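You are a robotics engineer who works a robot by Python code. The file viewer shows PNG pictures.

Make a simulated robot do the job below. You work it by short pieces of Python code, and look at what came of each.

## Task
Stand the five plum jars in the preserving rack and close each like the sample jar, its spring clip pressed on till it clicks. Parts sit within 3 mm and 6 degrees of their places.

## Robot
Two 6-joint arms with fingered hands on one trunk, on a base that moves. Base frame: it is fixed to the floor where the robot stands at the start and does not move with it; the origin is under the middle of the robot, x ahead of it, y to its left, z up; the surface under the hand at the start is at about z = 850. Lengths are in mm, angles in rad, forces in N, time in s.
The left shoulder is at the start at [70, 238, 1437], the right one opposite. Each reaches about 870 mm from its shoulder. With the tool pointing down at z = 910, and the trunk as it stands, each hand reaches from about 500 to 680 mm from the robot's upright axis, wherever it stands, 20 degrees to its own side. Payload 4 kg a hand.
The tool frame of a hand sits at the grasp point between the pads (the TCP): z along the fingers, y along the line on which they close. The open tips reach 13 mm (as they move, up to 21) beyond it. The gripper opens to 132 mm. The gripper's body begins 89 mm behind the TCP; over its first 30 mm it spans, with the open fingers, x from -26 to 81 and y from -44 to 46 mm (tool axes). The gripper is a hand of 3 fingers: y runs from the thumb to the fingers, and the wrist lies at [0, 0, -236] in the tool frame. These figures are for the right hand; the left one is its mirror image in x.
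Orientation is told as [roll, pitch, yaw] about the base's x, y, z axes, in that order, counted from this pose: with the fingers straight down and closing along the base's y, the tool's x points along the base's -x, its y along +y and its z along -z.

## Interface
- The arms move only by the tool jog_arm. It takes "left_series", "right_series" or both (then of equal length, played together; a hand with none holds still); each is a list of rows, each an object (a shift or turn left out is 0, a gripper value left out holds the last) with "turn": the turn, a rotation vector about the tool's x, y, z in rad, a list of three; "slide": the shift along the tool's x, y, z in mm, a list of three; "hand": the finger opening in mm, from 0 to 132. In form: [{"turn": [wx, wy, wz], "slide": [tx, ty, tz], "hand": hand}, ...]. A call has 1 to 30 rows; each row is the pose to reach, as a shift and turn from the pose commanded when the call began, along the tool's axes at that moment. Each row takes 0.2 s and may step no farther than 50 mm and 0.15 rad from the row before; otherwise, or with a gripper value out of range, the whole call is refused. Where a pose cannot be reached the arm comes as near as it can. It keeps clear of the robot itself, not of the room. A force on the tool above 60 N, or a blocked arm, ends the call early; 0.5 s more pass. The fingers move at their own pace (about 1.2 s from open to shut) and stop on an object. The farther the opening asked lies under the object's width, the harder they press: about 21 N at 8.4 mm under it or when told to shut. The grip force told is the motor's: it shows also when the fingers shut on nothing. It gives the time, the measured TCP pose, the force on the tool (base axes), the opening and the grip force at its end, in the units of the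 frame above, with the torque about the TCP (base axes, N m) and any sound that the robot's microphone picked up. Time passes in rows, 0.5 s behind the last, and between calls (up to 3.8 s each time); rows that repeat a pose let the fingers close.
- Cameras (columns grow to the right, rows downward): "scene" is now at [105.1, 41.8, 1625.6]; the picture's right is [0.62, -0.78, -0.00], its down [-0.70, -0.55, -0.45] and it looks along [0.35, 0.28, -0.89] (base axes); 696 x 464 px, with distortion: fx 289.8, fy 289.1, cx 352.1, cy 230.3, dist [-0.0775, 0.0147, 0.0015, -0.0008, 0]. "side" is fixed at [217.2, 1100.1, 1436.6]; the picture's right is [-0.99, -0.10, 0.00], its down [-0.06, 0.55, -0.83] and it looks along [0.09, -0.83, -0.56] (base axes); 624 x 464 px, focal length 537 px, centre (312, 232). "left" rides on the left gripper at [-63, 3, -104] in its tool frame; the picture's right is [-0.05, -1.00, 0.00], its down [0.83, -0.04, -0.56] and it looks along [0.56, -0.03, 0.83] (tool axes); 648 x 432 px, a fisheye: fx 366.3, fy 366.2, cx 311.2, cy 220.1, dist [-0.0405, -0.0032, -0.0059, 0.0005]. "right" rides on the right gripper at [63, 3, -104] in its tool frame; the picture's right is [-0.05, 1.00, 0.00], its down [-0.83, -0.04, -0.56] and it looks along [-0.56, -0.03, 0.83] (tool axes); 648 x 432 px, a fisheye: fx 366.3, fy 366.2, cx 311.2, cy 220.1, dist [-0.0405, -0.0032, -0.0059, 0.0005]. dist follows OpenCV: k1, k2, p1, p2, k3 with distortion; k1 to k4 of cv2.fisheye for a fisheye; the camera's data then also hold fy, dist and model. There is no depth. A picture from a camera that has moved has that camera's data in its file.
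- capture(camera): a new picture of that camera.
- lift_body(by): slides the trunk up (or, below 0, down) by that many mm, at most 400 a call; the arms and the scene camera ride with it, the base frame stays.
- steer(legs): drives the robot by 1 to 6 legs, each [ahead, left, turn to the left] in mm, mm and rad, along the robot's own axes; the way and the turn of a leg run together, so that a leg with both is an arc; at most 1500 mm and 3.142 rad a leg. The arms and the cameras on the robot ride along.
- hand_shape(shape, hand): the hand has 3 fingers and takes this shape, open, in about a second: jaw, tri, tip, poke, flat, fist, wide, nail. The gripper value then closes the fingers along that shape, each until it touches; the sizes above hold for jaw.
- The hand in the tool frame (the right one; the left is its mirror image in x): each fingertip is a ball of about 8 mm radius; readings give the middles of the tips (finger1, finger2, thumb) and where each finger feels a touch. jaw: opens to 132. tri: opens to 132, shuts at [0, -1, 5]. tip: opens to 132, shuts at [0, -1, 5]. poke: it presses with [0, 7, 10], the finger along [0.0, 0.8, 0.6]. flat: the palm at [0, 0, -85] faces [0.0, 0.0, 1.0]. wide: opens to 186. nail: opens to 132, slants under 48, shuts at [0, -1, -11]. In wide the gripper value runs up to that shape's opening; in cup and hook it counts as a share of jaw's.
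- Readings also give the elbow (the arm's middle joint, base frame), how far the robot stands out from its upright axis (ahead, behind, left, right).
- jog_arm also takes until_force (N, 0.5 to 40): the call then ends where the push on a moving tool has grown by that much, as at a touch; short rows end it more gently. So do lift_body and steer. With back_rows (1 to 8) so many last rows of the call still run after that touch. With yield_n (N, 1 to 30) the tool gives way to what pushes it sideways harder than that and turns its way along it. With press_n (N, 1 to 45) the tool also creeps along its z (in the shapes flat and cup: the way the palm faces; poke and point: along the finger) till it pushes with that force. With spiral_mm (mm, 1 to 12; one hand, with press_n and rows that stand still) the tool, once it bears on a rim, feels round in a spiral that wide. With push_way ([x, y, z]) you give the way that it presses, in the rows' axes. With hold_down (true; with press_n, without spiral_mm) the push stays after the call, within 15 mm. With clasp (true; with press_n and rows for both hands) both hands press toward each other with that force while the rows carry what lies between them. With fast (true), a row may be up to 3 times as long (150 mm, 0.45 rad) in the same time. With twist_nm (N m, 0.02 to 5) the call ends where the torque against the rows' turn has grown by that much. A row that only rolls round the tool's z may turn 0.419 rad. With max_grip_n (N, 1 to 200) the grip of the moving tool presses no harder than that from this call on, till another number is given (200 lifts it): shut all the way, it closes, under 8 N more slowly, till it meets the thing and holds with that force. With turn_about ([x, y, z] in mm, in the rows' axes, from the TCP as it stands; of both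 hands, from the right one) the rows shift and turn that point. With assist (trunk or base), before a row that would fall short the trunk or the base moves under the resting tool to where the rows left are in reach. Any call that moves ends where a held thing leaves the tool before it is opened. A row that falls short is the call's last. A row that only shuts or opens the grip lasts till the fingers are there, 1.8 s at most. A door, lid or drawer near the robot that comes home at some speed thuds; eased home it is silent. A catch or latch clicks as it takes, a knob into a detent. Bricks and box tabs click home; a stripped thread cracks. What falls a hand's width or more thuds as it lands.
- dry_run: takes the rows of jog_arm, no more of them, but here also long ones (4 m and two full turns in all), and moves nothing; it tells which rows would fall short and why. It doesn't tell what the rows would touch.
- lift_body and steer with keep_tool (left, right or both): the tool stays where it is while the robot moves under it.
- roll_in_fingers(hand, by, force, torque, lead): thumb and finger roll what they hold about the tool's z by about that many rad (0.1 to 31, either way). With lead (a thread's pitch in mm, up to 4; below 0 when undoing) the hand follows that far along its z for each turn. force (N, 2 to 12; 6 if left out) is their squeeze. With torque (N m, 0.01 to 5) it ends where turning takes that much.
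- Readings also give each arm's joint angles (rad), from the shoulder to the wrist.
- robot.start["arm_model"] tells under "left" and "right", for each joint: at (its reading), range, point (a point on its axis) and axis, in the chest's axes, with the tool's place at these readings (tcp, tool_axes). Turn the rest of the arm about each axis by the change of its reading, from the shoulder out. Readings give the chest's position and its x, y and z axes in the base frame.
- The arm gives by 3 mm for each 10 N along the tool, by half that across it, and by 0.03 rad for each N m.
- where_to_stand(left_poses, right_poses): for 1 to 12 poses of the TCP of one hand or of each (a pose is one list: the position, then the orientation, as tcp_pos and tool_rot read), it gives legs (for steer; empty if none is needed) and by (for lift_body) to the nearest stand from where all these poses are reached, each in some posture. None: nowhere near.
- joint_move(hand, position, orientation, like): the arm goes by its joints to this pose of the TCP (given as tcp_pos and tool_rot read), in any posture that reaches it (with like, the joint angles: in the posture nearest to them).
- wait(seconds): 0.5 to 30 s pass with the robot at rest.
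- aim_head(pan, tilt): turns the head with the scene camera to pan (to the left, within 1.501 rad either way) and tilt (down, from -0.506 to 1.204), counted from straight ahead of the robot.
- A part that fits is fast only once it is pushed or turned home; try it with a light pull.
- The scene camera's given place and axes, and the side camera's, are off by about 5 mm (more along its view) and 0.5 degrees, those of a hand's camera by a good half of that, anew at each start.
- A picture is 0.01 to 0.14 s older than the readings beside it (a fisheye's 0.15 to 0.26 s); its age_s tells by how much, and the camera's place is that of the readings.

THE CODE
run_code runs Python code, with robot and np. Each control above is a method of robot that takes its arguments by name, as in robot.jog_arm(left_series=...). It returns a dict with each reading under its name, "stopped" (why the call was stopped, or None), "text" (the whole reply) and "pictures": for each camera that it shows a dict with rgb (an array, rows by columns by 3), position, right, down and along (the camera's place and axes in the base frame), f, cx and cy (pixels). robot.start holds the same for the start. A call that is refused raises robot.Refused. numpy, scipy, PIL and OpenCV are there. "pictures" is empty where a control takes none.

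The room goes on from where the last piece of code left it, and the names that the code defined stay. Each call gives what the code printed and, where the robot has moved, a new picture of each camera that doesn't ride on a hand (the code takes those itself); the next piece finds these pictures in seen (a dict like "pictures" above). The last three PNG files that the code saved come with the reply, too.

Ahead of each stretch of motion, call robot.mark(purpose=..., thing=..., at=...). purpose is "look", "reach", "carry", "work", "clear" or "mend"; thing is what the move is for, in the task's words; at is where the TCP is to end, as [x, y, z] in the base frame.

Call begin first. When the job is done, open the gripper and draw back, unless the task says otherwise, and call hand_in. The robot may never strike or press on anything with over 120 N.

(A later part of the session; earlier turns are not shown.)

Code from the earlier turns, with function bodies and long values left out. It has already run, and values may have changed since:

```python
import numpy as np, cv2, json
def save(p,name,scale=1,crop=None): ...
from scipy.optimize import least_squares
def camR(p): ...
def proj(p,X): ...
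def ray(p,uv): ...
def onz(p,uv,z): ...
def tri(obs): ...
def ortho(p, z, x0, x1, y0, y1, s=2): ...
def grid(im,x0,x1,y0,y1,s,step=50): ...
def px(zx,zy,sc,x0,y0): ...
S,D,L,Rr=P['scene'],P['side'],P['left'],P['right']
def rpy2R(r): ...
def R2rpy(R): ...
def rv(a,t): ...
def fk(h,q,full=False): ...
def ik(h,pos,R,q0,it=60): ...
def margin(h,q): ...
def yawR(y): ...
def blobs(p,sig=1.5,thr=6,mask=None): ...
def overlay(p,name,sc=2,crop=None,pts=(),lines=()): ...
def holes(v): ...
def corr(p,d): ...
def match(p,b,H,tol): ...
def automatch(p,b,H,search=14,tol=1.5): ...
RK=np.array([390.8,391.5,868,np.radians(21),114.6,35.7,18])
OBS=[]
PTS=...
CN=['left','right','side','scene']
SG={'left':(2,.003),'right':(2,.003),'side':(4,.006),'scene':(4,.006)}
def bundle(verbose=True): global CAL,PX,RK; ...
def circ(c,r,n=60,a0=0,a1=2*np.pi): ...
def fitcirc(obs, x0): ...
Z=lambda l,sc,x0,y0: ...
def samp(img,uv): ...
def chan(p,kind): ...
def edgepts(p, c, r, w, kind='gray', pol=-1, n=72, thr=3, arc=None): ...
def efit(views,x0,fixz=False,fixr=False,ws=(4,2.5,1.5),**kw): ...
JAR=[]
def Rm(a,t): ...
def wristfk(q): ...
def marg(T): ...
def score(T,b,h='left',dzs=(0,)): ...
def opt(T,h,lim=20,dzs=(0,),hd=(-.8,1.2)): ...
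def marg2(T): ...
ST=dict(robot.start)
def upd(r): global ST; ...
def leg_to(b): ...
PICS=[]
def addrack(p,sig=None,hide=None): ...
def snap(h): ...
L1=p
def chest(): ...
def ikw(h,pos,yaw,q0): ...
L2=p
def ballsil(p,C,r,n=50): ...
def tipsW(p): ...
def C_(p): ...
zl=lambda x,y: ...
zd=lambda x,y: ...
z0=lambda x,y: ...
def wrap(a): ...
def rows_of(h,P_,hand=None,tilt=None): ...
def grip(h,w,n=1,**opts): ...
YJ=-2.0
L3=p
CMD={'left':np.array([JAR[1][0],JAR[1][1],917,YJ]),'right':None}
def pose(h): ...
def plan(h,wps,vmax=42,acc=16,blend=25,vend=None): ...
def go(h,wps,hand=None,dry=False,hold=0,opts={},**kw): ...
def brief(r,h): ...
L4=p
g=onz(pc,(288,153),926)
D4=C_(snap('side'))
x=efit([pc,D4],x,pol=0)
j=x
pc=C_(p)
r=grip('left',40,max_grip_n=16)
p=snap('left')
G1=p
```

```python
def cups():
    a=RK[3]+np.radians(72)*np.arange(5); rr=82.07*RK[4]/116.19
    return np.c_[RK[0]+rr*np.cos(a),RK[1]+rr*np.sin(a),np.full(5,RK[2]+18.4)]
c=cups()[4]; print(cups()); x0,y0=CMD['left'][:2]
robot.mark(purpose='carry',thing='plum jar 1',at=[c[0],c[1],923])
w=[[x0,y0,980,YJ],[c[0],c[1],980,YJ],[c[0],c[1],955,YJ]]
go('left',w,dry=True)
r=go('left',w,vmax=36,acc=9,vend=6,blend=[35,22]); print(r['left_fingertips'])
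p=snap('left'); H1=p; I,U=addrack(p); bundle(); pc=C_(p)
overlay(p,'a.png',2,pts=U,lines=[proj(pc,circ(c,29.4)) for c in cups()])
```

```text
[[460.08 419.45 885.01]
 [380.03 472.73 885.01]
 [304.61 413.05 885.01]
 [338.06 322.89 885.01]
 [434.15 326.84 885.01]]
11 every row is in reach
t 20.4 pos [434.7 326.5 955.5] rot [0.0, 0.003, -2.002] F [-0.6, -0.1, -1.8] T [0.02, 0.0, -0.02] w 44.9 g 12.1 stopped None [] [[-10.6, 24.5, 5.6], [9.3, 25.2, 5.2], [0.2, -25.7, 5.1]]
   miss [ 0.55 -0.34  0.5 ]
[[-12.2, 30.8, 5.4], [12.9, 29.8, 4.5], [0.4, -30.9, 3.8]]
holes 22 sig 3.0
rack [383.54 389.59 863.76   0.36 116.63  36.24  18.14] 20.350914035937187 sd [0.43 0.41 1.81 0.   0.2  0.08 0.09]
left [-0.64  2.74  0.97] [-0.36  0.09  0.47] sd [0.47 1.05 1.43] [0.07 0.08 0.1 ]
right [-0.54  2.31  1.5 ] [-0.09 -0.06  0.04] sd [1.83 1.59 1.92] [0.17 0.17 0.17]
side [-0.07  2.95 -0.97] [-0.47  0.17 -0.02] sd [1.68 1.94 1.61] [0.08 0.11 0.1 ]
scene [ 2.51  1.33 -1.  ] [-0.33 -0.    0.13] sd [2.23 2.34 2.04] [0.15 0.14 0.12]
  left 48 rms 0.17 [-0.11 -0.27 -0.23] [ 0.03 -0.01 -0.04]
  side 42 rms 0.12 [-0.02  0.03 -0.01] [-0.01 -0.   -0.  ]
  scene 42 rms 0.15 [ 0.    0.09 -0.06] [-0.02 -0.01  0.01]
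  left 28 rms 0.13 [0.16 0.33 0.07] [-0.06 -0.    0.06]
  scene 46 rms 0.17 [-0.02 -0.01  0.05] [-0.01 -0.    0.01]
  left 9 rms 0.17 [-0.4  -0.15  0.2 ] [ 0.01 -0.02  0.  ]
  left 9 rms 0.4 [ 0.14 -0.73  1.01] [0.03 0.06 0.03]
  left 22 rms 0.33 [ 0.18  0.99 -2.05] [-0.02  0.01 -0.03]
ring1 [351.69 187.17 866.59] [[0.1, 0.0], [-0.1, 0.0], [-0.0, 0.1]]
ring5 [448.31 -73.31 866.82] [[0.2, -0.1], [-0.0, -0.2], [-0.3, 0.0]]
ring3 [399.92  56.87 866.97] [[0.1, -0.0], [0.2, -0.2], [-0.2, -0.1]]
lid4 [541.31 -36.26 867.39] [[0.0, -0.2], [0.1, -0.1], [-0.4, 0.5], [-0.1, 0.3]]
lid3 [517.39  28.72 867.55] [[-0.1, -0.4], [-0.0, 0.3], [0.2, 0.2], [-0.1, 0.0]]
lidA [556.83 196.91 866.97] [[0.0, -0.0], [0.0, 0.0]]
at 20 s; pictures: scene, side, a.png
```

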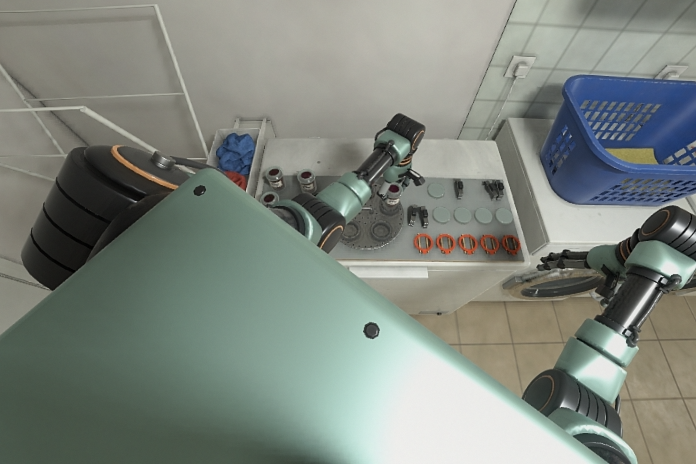

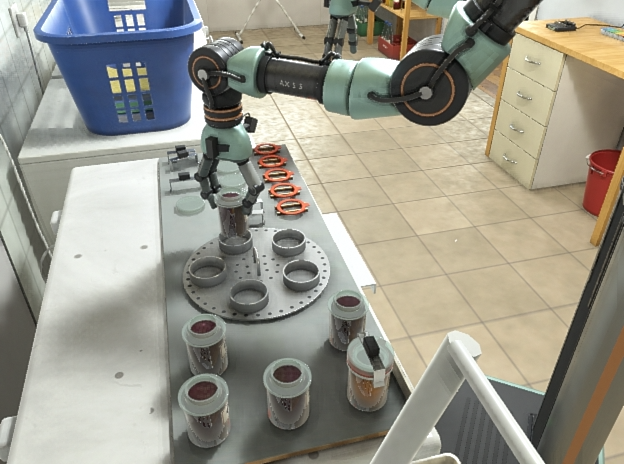

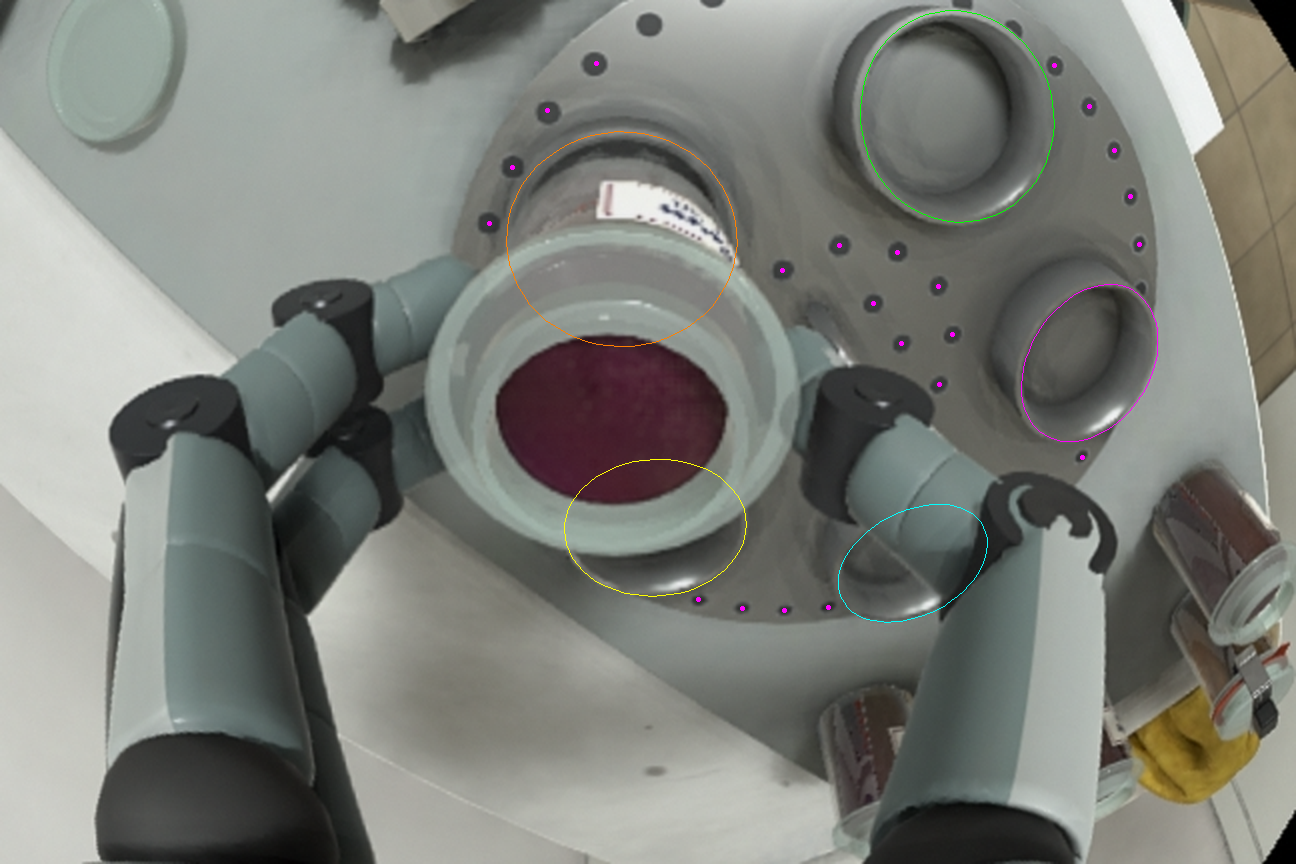

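```python
def refine_holes(pc,H,rad=2.3,search=2.5,minsc=0.75):
    img=chan(pc,'gray'); s=0.2; n=int((4.2+search)/s); g=np.arange(-n,n+1)*s; m=int(4.2/s); gt=np.arange(-m,m+1)*s
    I=[];U=[]; Hh,Ww=img.shape
    for i,h in enumerate(H):
        X=np.stack([h[0]+g[:,None]+0*g[None],h[1]+g[None]+0*g[:,None],np.full((len(g),len(g)),h[2])],-1); uv=proj(pc,X)
        c=uv[n,n]
        if c[0]<6 or c[1]<6 or c[0]>Ww-7 or c[1]>Hh-7: continue
        pxmm=np.linalg.norm(pc['position']-h)/pc['f']
        T=1/(1+np.exp(-(np.hypot(gt[:,None],gt[None])-rad)/(0.45*pxmm)))
        v=samp(img,uv).astype('float32'); cc=cv2.matchTemplate(v,T.astype('float32'),cv2.TM_CCOEFF_NORMED)
        a,b=np.unravel_index(cc.argmax(),cc.shape)
        if cc.max()<minsc or min(a,b)==0 or max(a,b)==len(cc)-1 or v[a:a+2*m+1,b:b+2*m+1].std()<5: continue
        da=(cc[a-1,b]-cc[a+1,b])/2/(cc[a-1,b]-2*cc[a,b]+cc[a+1,b]); db=(cc[a,b-1]-cc[a,b+1])/2/(cc[a,b-1]-2*cc[a,b]+cc[a,b+1])
        I.append(i); U.append(proj(pc,h+[g[a+m]+da*s,g[b+m]+db*s,0]))
    return np.array(I,int),np.array(U).reshape(-1,2)
def smooth_pose(p):
    # mean of the camera's own reading and the TCP's reading with the nominal mount
    if p.get('cam') in('left','right') and 'tcp' in p and not p.get('sm'):
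        Rt=rpy2R(p['rot']); mp,mR=MOUNT[p['cam']]
        p['position']=(np.asarray(p['position'])+p['tcp']+Rt@mp)/2
        R=(camR(p)+mR@Rt.T)/2; p['right'],p['down'],p['along']=R; p['sm']=1
    return p
for p_,h in ((L,'left'),(Rr,'right')):
    p_['tcp']=np.array(robot.start[h+'_tcp_pos']); p_['rot']=np.array(robot.start[h+'_tool_rot'])
MOUNT={}
for h in('left','right'):
    ps=[p for p in PICS+[L,Rr] if p['cam']==h]; a=np.array([rpy2R(p['rot']).T@(p['position']-p['tcp']) for p in ps]); b=np.array([camR(p)@rpy2R(p['rot']) for p in ps])
    print(h,a.mean(0),a.std(0),b.mean(0).round(3).tolist(),b.std(0).max()); MOUNT[h]=(a.mean(0),b.mean(0))
mp,mR=MOUNT['left']; Mx=np.diag([-1.,1,1]); MOUNT['right']=(Mx@mp,np.diag([-1.,1,1])@mR@Mx); print(MOUNT['right'])
for p in PICS+[L,Rr]: smooth_pose(p)
def snap(h):
    r=robot.capture(camera=h); p=r['pictures'][h]; p['cam']=h
    if h in('left','right'):
        p['tcp']=np.array(ST[h+'_tcp_pos']); p['rot']=np.array(ST[h+'_tool_rot']); p['tips']=np.array(ST[h+'_fingertips']); smooth_pose(p)
    PICS.append(p); return p
def addrack(p,add=True):
    c=p['cam']; pc=C_(p); H=holes(RK); I,U=refine_holes(pc,H)
    if len(I)<5: print('holes',len(I)); return I,U
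    fit=lambda I,U:least_squares(lambda x:np.r_[(proj(corr(pc,x),H[I])-U).ravel()/.25,x[:3]/1.5,x[3:]/.003],np.zeros(6),loss='cauchy',f_scale=2,x_scale=[1,1,1,.003,.003,.003]).x
    d=fit(I,U); I,U=refine_holes(corr(pc,d),H,search=1.2); d=fit(I,U); k=np.linalg.norm(proj(corr(pc,d),H[I])-U,axis=1)<0.8; I,U=I[k],U[k]
    p['d']=d; print('holes',len(I),'pose fix',d[:3],np.degrees(d[3:]))
    if add and len(I)>=6: OBS.append((c,p,I,U))
    return I,U
old=OBS; OBS=[o for o in old if o[0]!='left']
for p in [L,L1,L2,L3,L4,G1,H1]: addrack(p)
src=open('/dev/null')
def bundle(verbose=True):
    global RK,CAL,PX
    names=list(PTS); X0=[tri([(p,uv) for c,p,uv in PTS[n]])[0] for n in names]
    def unpack(x): return x[:7],{c:x[7+6*i:13+6*i] for i,c in enumerate(CN)},x[31:31+3*len(names)].reshape(-1,3),x[31+3*len(names):].reshape(-1,6)
    def f(x):
        rk,cal,Xs,pp=unpack(x); H=holes(rk); r=[]
        for (c,p,I,U),d in zip(OBS,pp):
            r.append((proj(corr(p,cal[c]+d),H[I])-U).ravel()/0.25); r.append(d[:3]/.45); r.append(d[3:]/.0012)
        for n,Xn in zip(names,Xs):
            for c,p,uv in PTS[n]: r.append((proj(corr(p,cal[c]),Xn)-uv)/0.9)
        for c in CN: r.append(cal[c][:3]/SG[c][0]); r.append(cal[c][3:]/SG[c][1])
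        return np.concatenate(r)
    x0=np.r_[RK,np.concatenate([CAL[c] for c in CN]),np.ravel(X0),np.zeros(6*len(OBS))]
    s=least_squares(f,x0,loss='soft_l1',f_scale=2,x_scale='jac',max_nfev=15)
    RK,CAL,Xs,pp=unpack(s.x); PX=dict(zip(names,Xs))
    for o,d in zip(OBS,pp): o[1]['d']=d
    sd=np.sqrt(np.diag(np.linalg.inv(s.jac.T@s.jac)))
    print('rack',RK,np.degrees(RK[3]),'sd',sd[:3])
    if verbose:
        for i,c in enumerate(CN): print(c,CAL[c][:3],np.degrees(CAL[c][3:]),'sd',sd[7+6*i:10+6*i],np.degrees(sd[10+6*i:13+6*i]))
        for (c,p,I,U),d in zip(OBS,pp): print(' ',c,len(I),'rms',np.sqrt(np.mean((proj(corr(p,CAL[c]+d),holes(RK)[I])-U)**2)).round(2),d[:3],np.degrees(d[3:]))
SG={'left':(2.5,.005),'right':(2.5,.005),'side':(5,.009),'scene':(5,.009)}
bundle()
def Cd(p): return corr(p,CAL[p['cam']]+p.get('d',0))
pc=Cd(H1); x=efit([pc],[434.5,326.5,964,29.4],fixr=True,pol=0); print('flange',x,efit.q,'cup',cups()[4])
Dn=snap('side'); addrack(Dn,False); Dn=Cd(Dn); c=cups()[4]
overlay(pc,'a.png',5,(220,45,420,290),lines=[proj(pc,circ(x,29.4)),proj(pc,circ([x[0],x[1],x[2]-66],26.2)),proj(pc,circ(c,28.2)),proj(pc,circ([c[0],c[1],x[2]-66],26.2))])
overlay(Dn,'b.png',10,(190,165,280,270),lines=[proj(Dn,circ(x,29.4)),proj(Dn,circ([x[0],x[1],x[2]-66],26.2)),proj(Dn,circ(c,29.4))])
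```

```text
left [ -62.87    3.32 -103.41] [0.59 0.55 0.46] [[-0.052, -0.999, -0.001], [0.83, -0.042, -0.556], [0.555, -0.029, 0.831]] 0.00139992892805263
right [  61.98    3.05 -103.11] [0.52 0.19 0.33] [[-0.053, 0.999, -0.001], [-0.831, -0.044, -0.555], [-0.554, -0.029, 0.832]] 0.0005829082642628443
(array([  62.87,    3.32, -103.41]), array([[-0.05,  1.  ,  0.  ],
       [-0.83, -0.04, -0.56],
       [-0.55, -0.03,  0.83]]))
holes 47 pose fix [ 0.87 -0.13 -0.45] [ 0.   -0.05 -0.05]
holes 31 pose fix [ 0.88  0.62 -0.22] [-0.01 -0.07  0.01]
holes 10 pose fix [-0.03 -0.07  0.11] [ 0.01 -0.03  0.05]
holes 3
holes 5 pose fix [ 1.03 -0.54  0.53] [ 0.03  0.08 -0.06]
holes 2
holes 20 pose fix [ 0.57  0.74 -2.85] [ 0.06 -0.16 -0.1 ]
rack [383.57 390.25 862.87   0.36 116.68  36.31  18.1 ] 20.387015479595423 sd [0.47 0.44 2.24]
left [-0.02  3.03  0.97] [-0.34 -0.    0.4 ] sd [0.56 1.28 1.76] [0.07 0.1  0.11]
right [-0.56  2.05  1.44] [-0.15 -0.1   0.07] sd [2.28 1.98 2.35] [0.28 0.27 0.27]
side [ 0.25  3.78 -1.38] [-0.49  0.15 -0.05] sd [1.95 2.25 1.88] [0.09 0.12 0.11]
scene [ 2.58  1.09 -0.53] [-0.35 -0.04  0.11] sd [2.51 2.62 2.36] [0.17 0.16 0.14]
  side 42 rms 0.12 [-0.01  0.02 -0.01] [-0.   -0.01 -0.  ]
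  scene 42 rms 0.15 [ 0.02  0.07 -0.05] [-0.01 -0.    0.01]
  scene 46 rms 0.17 [-0.03 -0.    0.05] [-0.01 -0.01  0.  ]
  left 47 rms 0.15 [-0.02 -0.4   0.04] [ 0.04  0.   -0.03]
  left 31 rms 0.14 [0.07 0.23 0.14] [-0.04 -0.02  0.02]
  left 10 rms 0.2 [ 0.07 -0.19  0.77] [-0.01  0.05  0.06]
  left 20 rms 0.23 [-0.1   0.35 -1.77] [ 0.01 -0.01 -0.04]
flange [435.84 324.45 965.79  29.4 ] (61, 68) cup [434.75 325.65 881.27]
holes 47 pose fix [ 0.37 -0.15 -0.47] [-0.01 -0.02  0.01]
at 20 s; pictures: a.png, b.png
```

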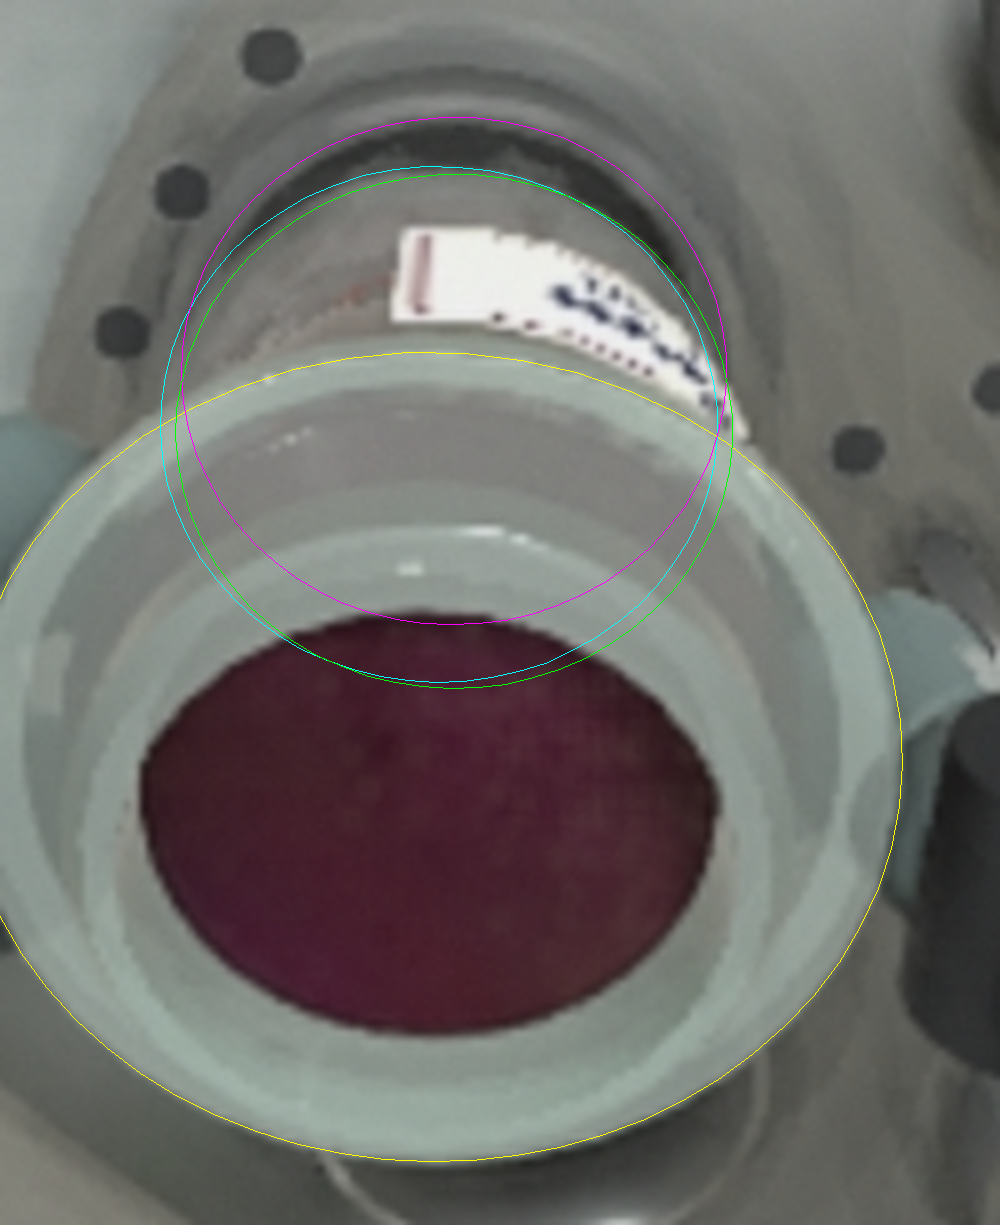

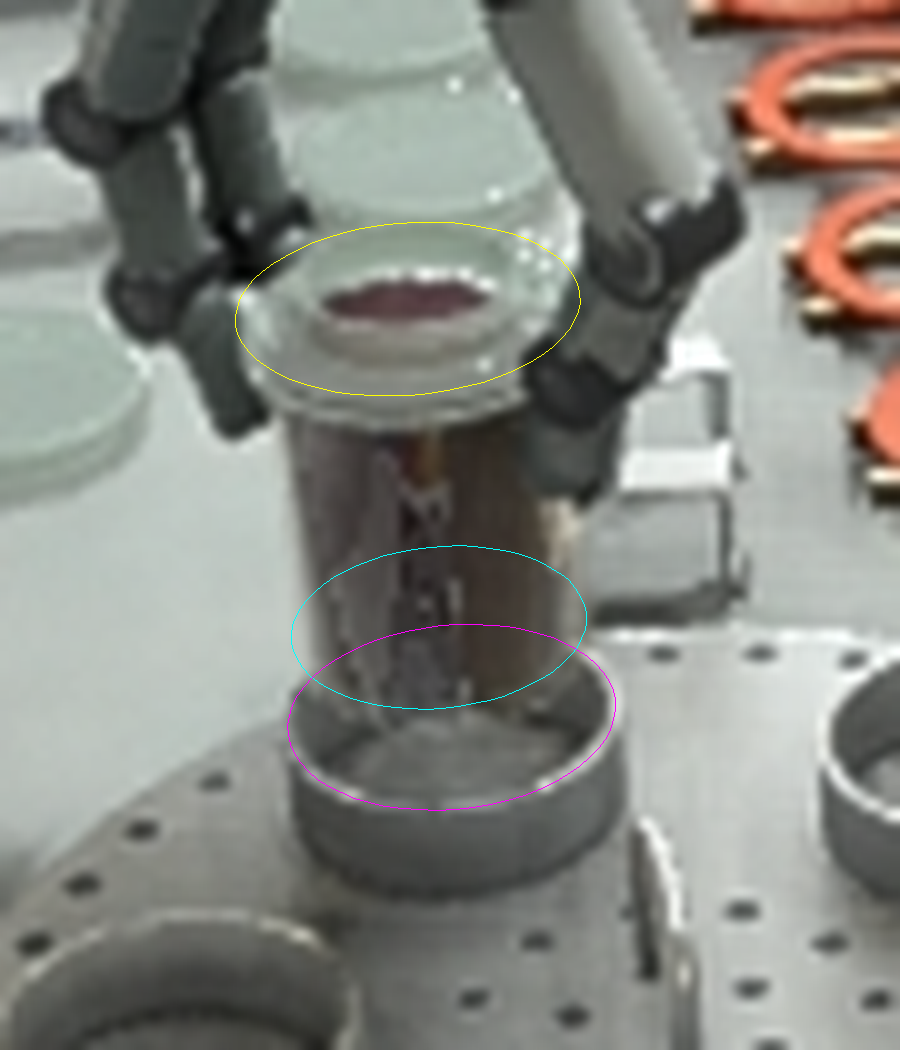

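```python
OBS=[o for o in OBS if o[1] is not H1 and o[1] is not L2]
H1=snap('left'); print(H1['age_s'],H1['position']); addrack(H1); bundle()
pc=Cd(H1); x=efit([pc],[434.5,326.5,964,29.4],fixr=True,pol=0); print('flange',x,efit.q,'cup',cups()[4])
Dn=snap('side'); addrack(Dn,False); Dn=Cd(Dn); c=cups()[4]
x=efit([pc,Dn],x,pol=0); print('flange',x,efit.q)
overlay(pc,'a.png',5,(200,45,420,290),lines=[proj(pc,circ(x,x[3])),proj(pc,circ([x[0],x[1],x[2]-66],26.2)),proj(pc,circ(c,28.2))])
overlay(Dn,'b.png',10,(190,165,280,270),lines=[proj(Dn,circ(x,x[3])),proj(Dn,circ([x[0],x[1],x[2]-66],26.2)),proj(Dn,circ(c,29.4))])
```

```text
0.223 [ 411.06  267.41 1058.76]
holes 20 pose fix [ 0.26  0.51 -1.92] [ 0.04 -0.09 -0.07]
rack [383.93 390.8  861.04   0.36 117.05  36.42  18.15] 20.347704611245366 sd [0.49 0.47 2.29]
left [-0.01  2.86  0.67] [-0.3  -0.13  0.37] sd [0.65 1.31 1.77] [0.07 0.12 0.15]
right [-1.03  1.88  1.86] [-0.15 -0.15  0.05] sd [2.34 1.99 2.43] [0.28 0.28 0.27]
side [-0.3   5.28 -3.71] [-0.5   0.18 -0.02] sd [2.43 2.31 2.13] [0.09 0.15 0.13]
scene [ 2.28  1.62 -1.39] [-0.34 -0.04  0.15] sd [2.55 2.64 2.45] [0.17 0.16 0.17]
  side 42 rms 0.12 [-0.03  0.02 -0.03] [ 0.   -0.01  0.  ]
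  scene 42 rms 0.15 [ 0.08  0.08 -0.05] [-0.02  0.02  0.01]
  scene 46 rms 0.17 [-0.06  0.01  0.03] [-0.01 -0.02  0.01]
  left 47 rms 0.16 [ 0.05 -0.72  0.26] [ 0.06  0.03 -0.01]
  left 31 rms 0.14 [-0.02  0.3   0.18] [-0.06 -0.03  0.02]
  left 20 rms 0.23 [-0.03  0.27 -0.54] [ 0.    0.01 -0.01]
flange [436.11 324.63 964.83  29.4 ] (61, 67) cup [435.23 325.96 879.44]
holes 47 pose fix [ 0.33 -0.09 -0.52] [-0.   -0.02  0.01]
flange [436.46 325.43 963.45  29.8 ] (80, 112)
at 20 s; pictures: a.png, b.png
```

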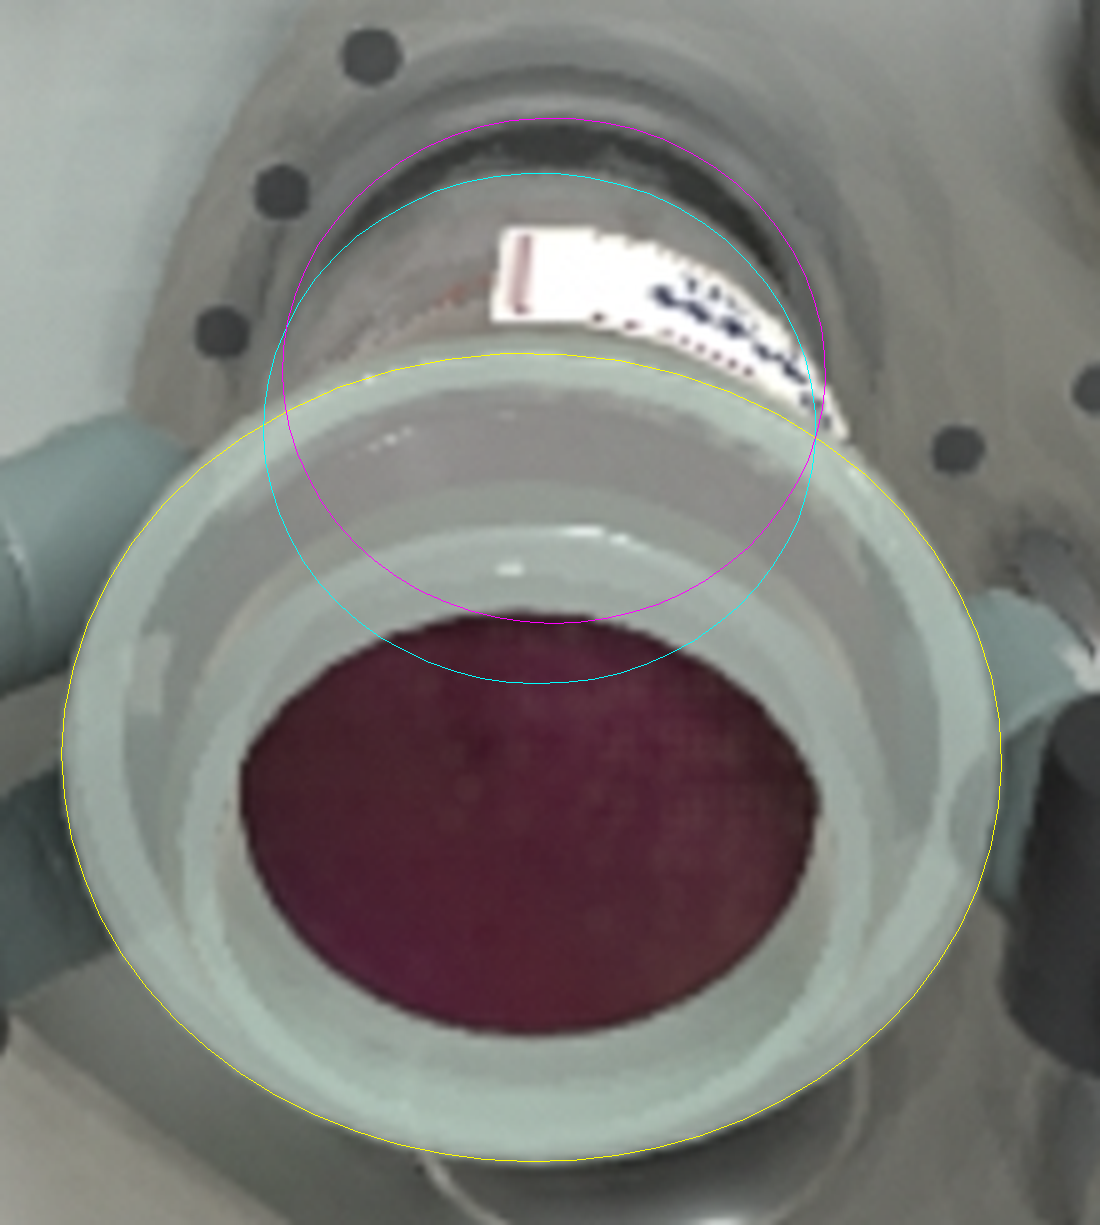

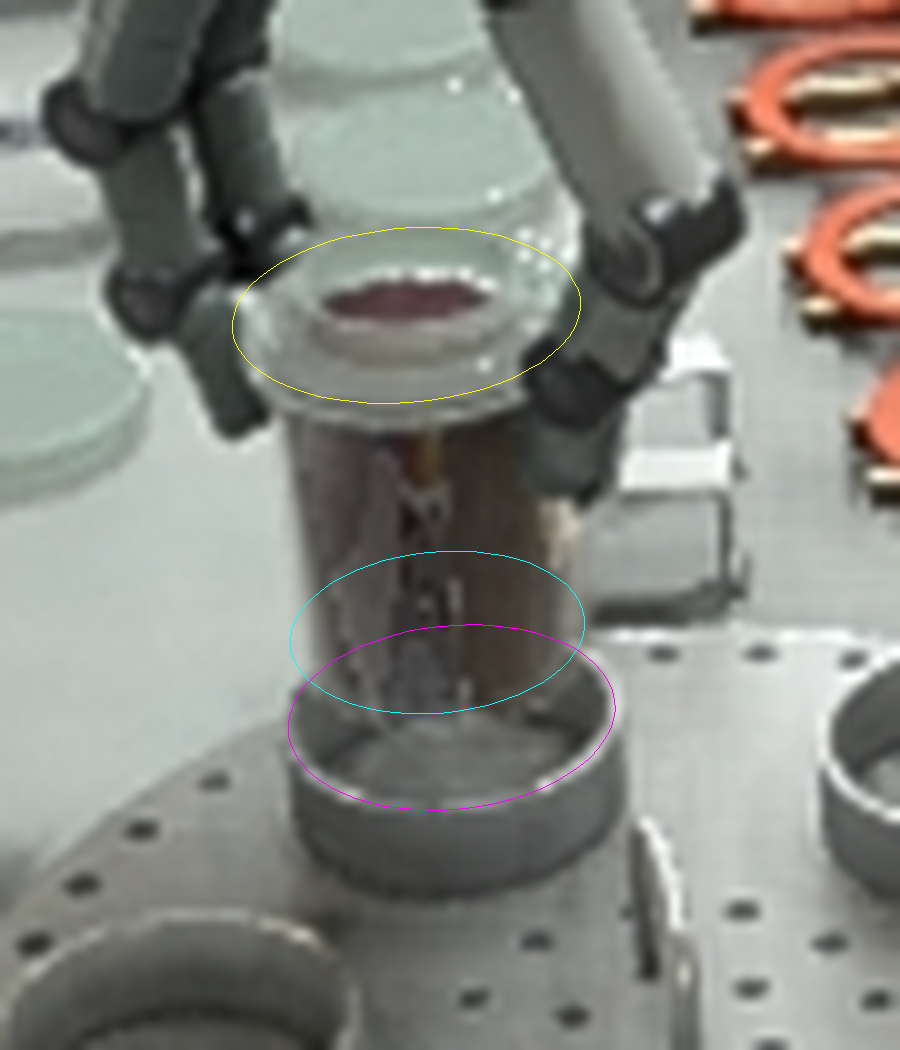

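```python
w=CMD['left'].copy(); w[:2]+=[-0.4,0.3]
robot.mark(purpose='carry',thing='plum jar 1',at=[w[0],w[1],922])
r=go('left',[[w[0],w[1],919,YJ]],vmax=5,acc=10,vend=2.5,opts=dict(until_force=4))
print(r['left_fingertips'])
p=snap('left'); save(p,'a.png',2)
```

```text
t 22.7 pos [433.5 326.7 925.3] rot [0.002, 0.004, -2.001] F [0.4, -0.6, -0.6] T [-0.03, -0.04, -0.01] w 44.2 g 11.9 stopped stopped in row 9 (left hand): the force on the tool changed by as much as was asked; the commanded pose now lies on the row's line, as far along as the tool got ["stopped in row 9 (left hand): the force on the tool changed by as much as was asked; the commanded pose now lies on the row's line, as far along as the tool got"] [[-9.9, 25.0, 4.3], [9.2, 24.6, 5.3], [-0.4, -24.7, 4.6]]
[[-12.2, 30.8, 5.4], [12.9, 29.8, 4.5], [0.4, -30.9, 3.8]]
at 23 s; pictures: scene, side, a.png
```

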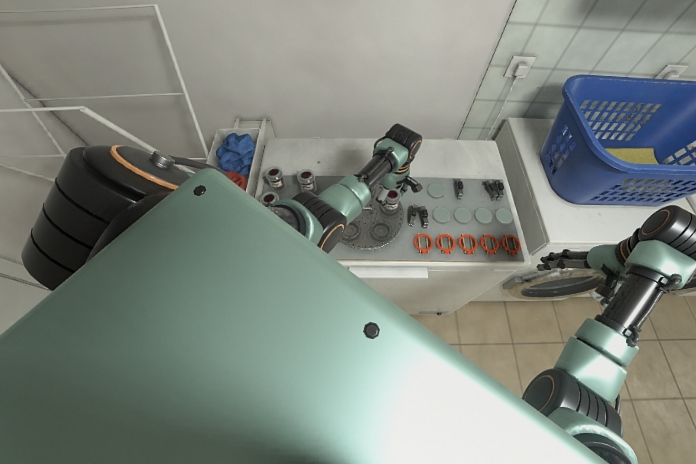

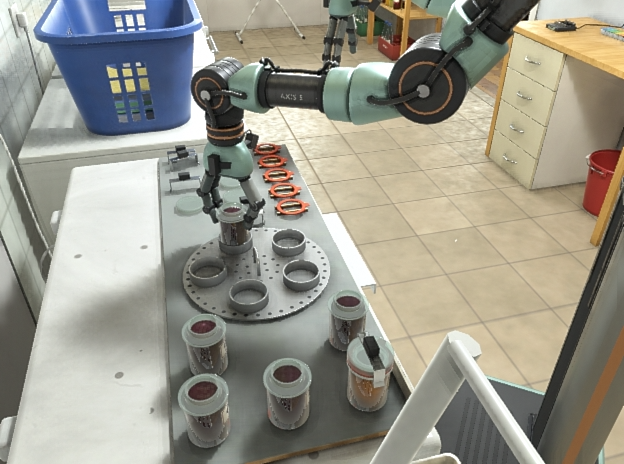

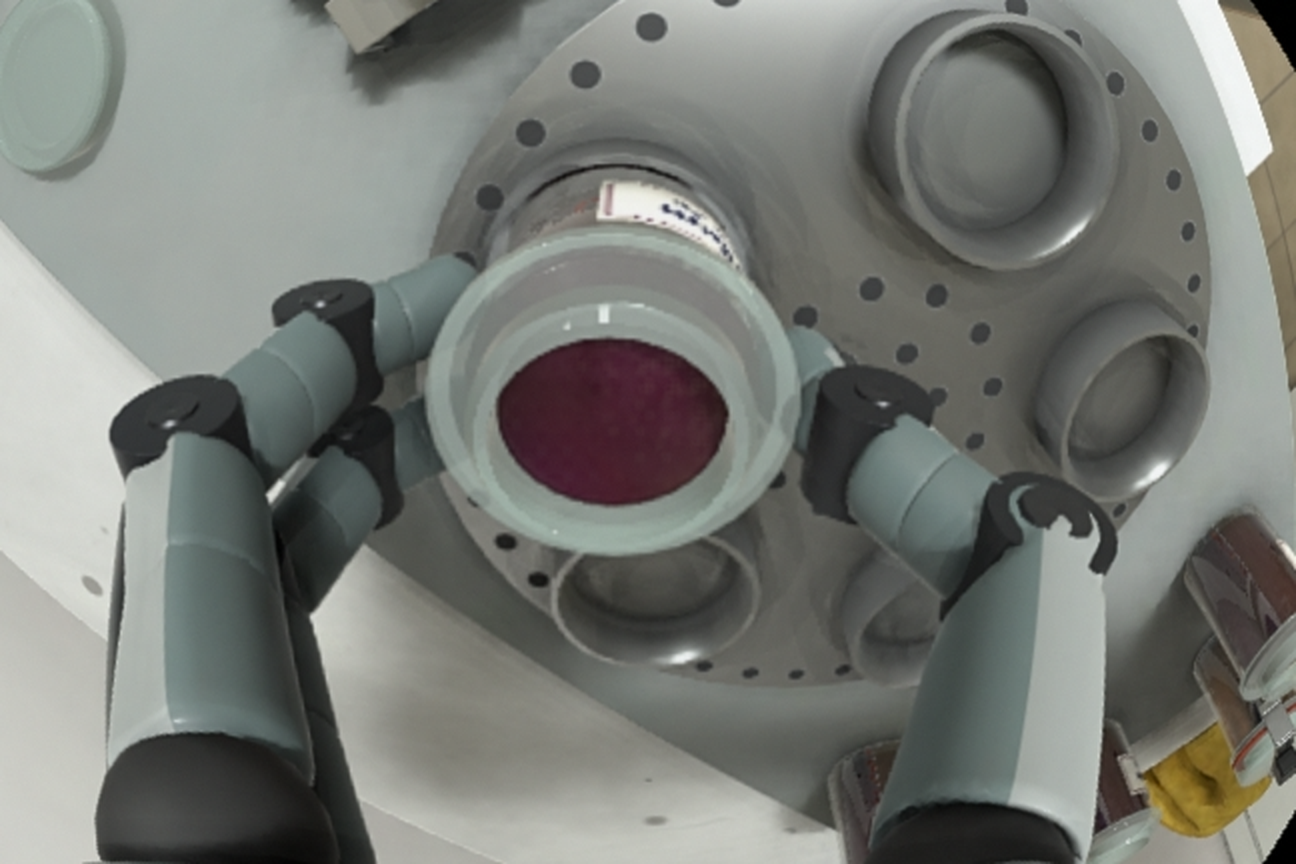

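```python
addrack(p); bundle(False)
def here(h):
    p0,R=pose(h); return np.r_[p0,R2rpy(R)[2]]
robot.mark(purpose='clear',thing='plum jar 1',at=[434,326,975])
r=grip('left',78)
w=here('left'); j=JAR[0]
robot.mark(purpose='reach',thing='plum jar 2',at=[j[0],j[1],918])
W=[[w[0],w[1],985,YJ],[j[0],j[1],985,YJ],[j[0],j[1],958,YJ]]
go('left',W,dry=True)
r=go('left',W,vmax=40,acc=10,vend=7,blend=[25,22]); print(r['left_fingertips'])
p=snap('left'); pc=C_(p); x=efit([pc],[*j[:2],924.5,29.7],fixr=True,pol=0); print(x,efit.q)
overlay(p,'a.png',2,lines=[proj(pc,circ(x,x[3]))])
```

```text
holes 1
rack [383.93 390.8  861.04   0.36 117.05  36.42  18.15] 20.34770506164066 sd [0.49 0.47 2.29]
t 24.0 pos [432.9 327.1 925.9] rot [0.001, 0.004, -2.001] F [0.2, -0.7, -0.6] T [0.04, -0.02, -0.03] w 77.5 g 0.1 stopped None [] 
   tips [[-11.9, 45.7, 4.7], [11.9, 46.7, 5.8], [0.0, -48.7, 3.8]]
12 every row is in reach
t 27.1 pos [221.9 533.4 956.8] rot [-0.005, -0.004, -2.0] F [-0.8, -0.2, 0.4] T [-0.01, 0.02, 0.0] w 77.6 g 0.1 stopped None [] 
   miss [-0.93 -0.69 -1.2 ]
[[-12.6, 47.2, 4.9], [11.9, 46.7, 5.8], [0.0, -48.7, 3.8]]
[224.63 533.46 921.37  29.7 ] (49, 69)
at 27 s; pictures: scene, side, a.png
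```

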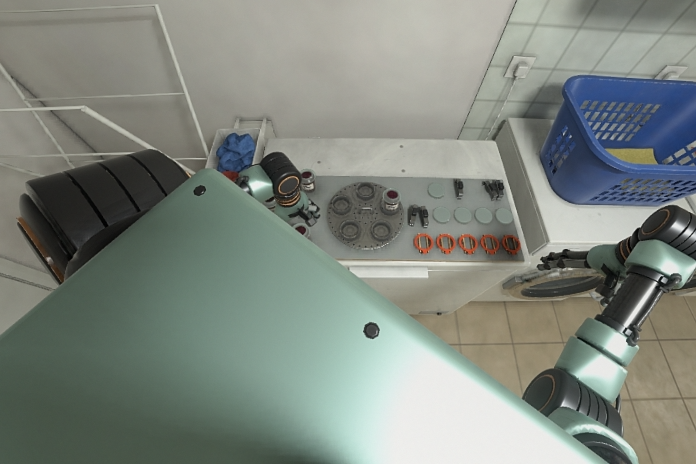

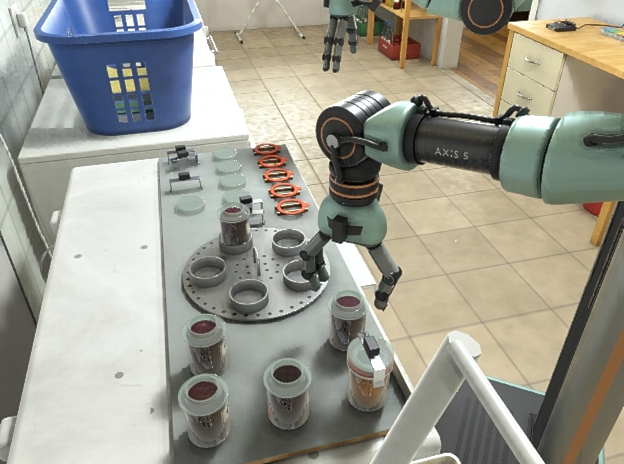

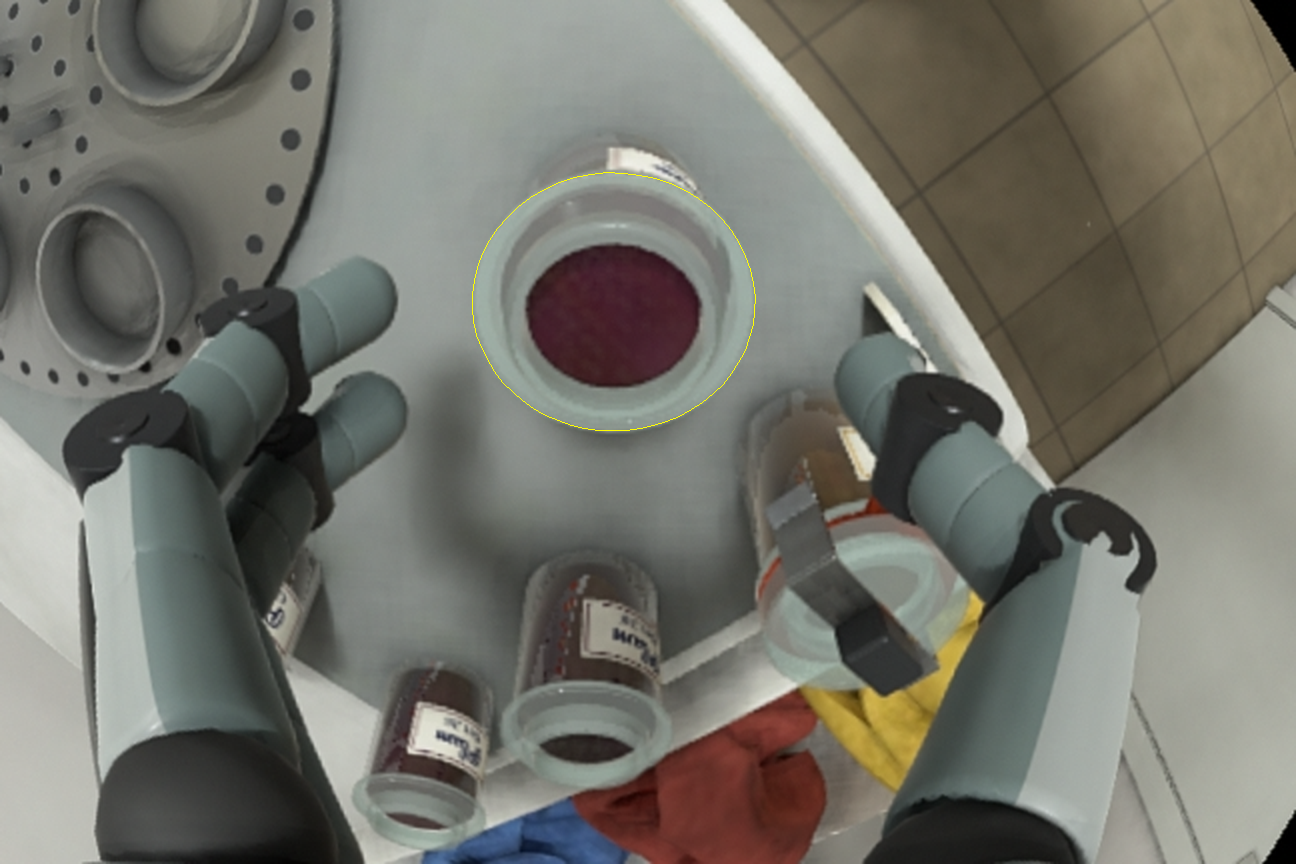

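```python
def go(h,wps,hand=None,dry=False,hold=0,opts={},**kw):
    P_=plan(h,wps,**kw); P_=np.r_[P_,np.tile(P_[-1],(hold,1))] if hold else P_
    rows=rows_of(h,P_,hand)
    if dry:
        r=robot.dry_run(**{h+'_series':rows[:30]}); t=r['text'].split('\n')[0]
        if 'every row is in reach' not in t: print(len(rows),r['text']); raise RuntimeError('reach')
        return r
    assert len(rows)<=30,len(rows)
    r=upd(robot.jog_arm(**{h+'_series':rows},**opts)); brief(r,h)
    if r['stopped'] or 'press_n' in opts: CMD[h]=None
    else:
        CMD[h]=P_[-1].copy(); ms=np.array(r[h+'_tcp_pos'])-P_[-1][:3]; print('   miss',ms)
        if np.linalg.norm(r[h+'_ft_force'])<3 and np.abs(ms).max()<3: CMD[h][:3]+=0.4*ms
    return r
def brief(r,h):
    extra=[l for l in r['text'].split('\n') if not any(l.startswith(k) for k in ('left_','right_','t:','trunk','robot x','stands','chest','head','left joints','right joints','stopped in'))]
    print(f"t {r['t']} pos",np.array(r[h+'_tcp_pos']),'rot',np.round(r[h+'_tool_rot'],3).tolist(),'F',r[h+'_ft_force'],'T',r[h+'_wrist_torque'],'w',r[h+'_gripper_width'],'g',r[h+'_grip_force'],'stop:',(r['stopped'] or '')[:75],extra,r.get(h+'_touch',''))
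CMD['left'][:3]+=0.5*np.array([-0.93,-0.69,-1.2])
def pick_jar(xy):
    r=go('left',[[xy[0],xy[1],917,YJ]],vmax=5,acc=10,opts=dict(until_force=4))
    assert not r['stopped']
    r=grip('left',40,max_grip_n=16); assert 42<r['left_gripper_width']<50
def carry_jar(k,name,via=(),z=980):
    c=cups()[k]; w=here('left')
    robot.mark(purpose='carry',thing=name,at=[c[0],c[1],925])
    c=c-[0.9,-0.4,0]
    W=[[w[0],w[1],z,YJ]]+[[*v,z,YJ] for v in via]+[[c[0],c[1],z,YJ],[c[0],c[1],955,YJ]]
    go('left',W,dry=True)
    r=go('left',W,vmax=36,acc=9,vend=6,blend=[35]+[50]*len(via)+[22])
    return look_jar(k)
def look_jar(k):
    p=snap('left'); addrack(p); bundle(False); pc=Cd(p); w=here('left'); c=cups()[k]
    x=efit([pc],[w[0]+1,w[1]-1,w[2]+8,29.7],fixr=True,pol=0); print('flange',x,efit.q,'cup',c,'off',x[:2]-c[:2])
    Dn=snap('side'); addrack(Dn,False); Dn=Cd(Dn); u=proj(Dn,x[:3])
    overlay(pc,'a.png',4,(180,30,440,290),lines=[proj(pc,circ(x,x[3])),proj(pc,circ([x[0],x[1],x[2]-66],26.2)),proj(pc,circ(c,28.2))])
    overlay(Dn,'b.png',7,(u[0]-45,u[1]-30,u[0]+45,u[1]+80),lines=[proj(Dn,circ(x,x[3])),proj(Dn,circ([x[0],x[1],x[2]-66],26.2)),proj(Dn,circ(c,29.4))])
    return x[:2]-c[:2]
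for rad in (2.3,2.6,2.9):
    print(rad,[len(refine_holes(C_(q),holes(RK),rad,3.0)[0]) for q in PICS if q['cam']=='left'])
pick_jar([223.6,533.8])
off=carry_jar(3,'plum jar 2')
```

```text
2.3 [31, 10, 1, 0, 0, 0, 22, 22, 9, 14]
2.6 [33, 10, 6, 0, 0, 0, 23, 23, 16, 16]
2.9 [33, 10, 8, 0, 0, 0, 23, 23, 16, 16]
t 29.4 pos [225.6 532.9 918.3] rot [-0.003, -0.003, -2.002] F [0.0, 0.6, 0.3] T [0.01, 0.01, -0.01] w 77.6 g 0.0 stop:  [] 
   miss [ 2.  -0.9  1.3]
t 30.9 pos [226.1 534.8 917. ] rot [-0.003, -0.003, -2.002] F [-0.8, 0.6, -1.4] T [-0.03, 0.02, 0.03] w 44.9 g 12.7 stop:  [] [[-10.6, 25.1, 5.2], [10.6, 25.1, 5.1], [0.2, -25.4, 3.8]]
   tips [[-12.1, 29.6, 5.1], [12.7, 30.7, 5.0], [0.6, -31.2, 3.8]]
t 34.2 pos [337.4 321.3 954.3] rot [-0.003, -0.003, -2.002] F [0.0, -0.1, -2.2] T [-0.01, 0.0, -0.01] w 44.1 g 10.9 stop:  [] [[-9.6, 24.2, 4.6], [9.6, 25.5, 4.8], [-0.5, -25.2, 4.3]]
   miss [ 0.18 -1.08 -0.7 ]
holes 15 pose fix [ 0.62 -0.9   1.63] [ 0.06  0.07 -0.  ]
rack [383.98 390.64 861.61   0.36 116.78  36.34  18.11] 20.34927831834576 sd [0.45 0.43 2.29]
flange [338.87 320.96 961.46  29.7 ] (61, 70) cup [338.27 321.97 880.01] off [ 0.6  -1.01]
holes 45 pose fix [ 0.6  -0.32 -0.39] [-0.01 -0.04  0.01]
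at 34 s; pictures: scene, side, a.png, b.png
```

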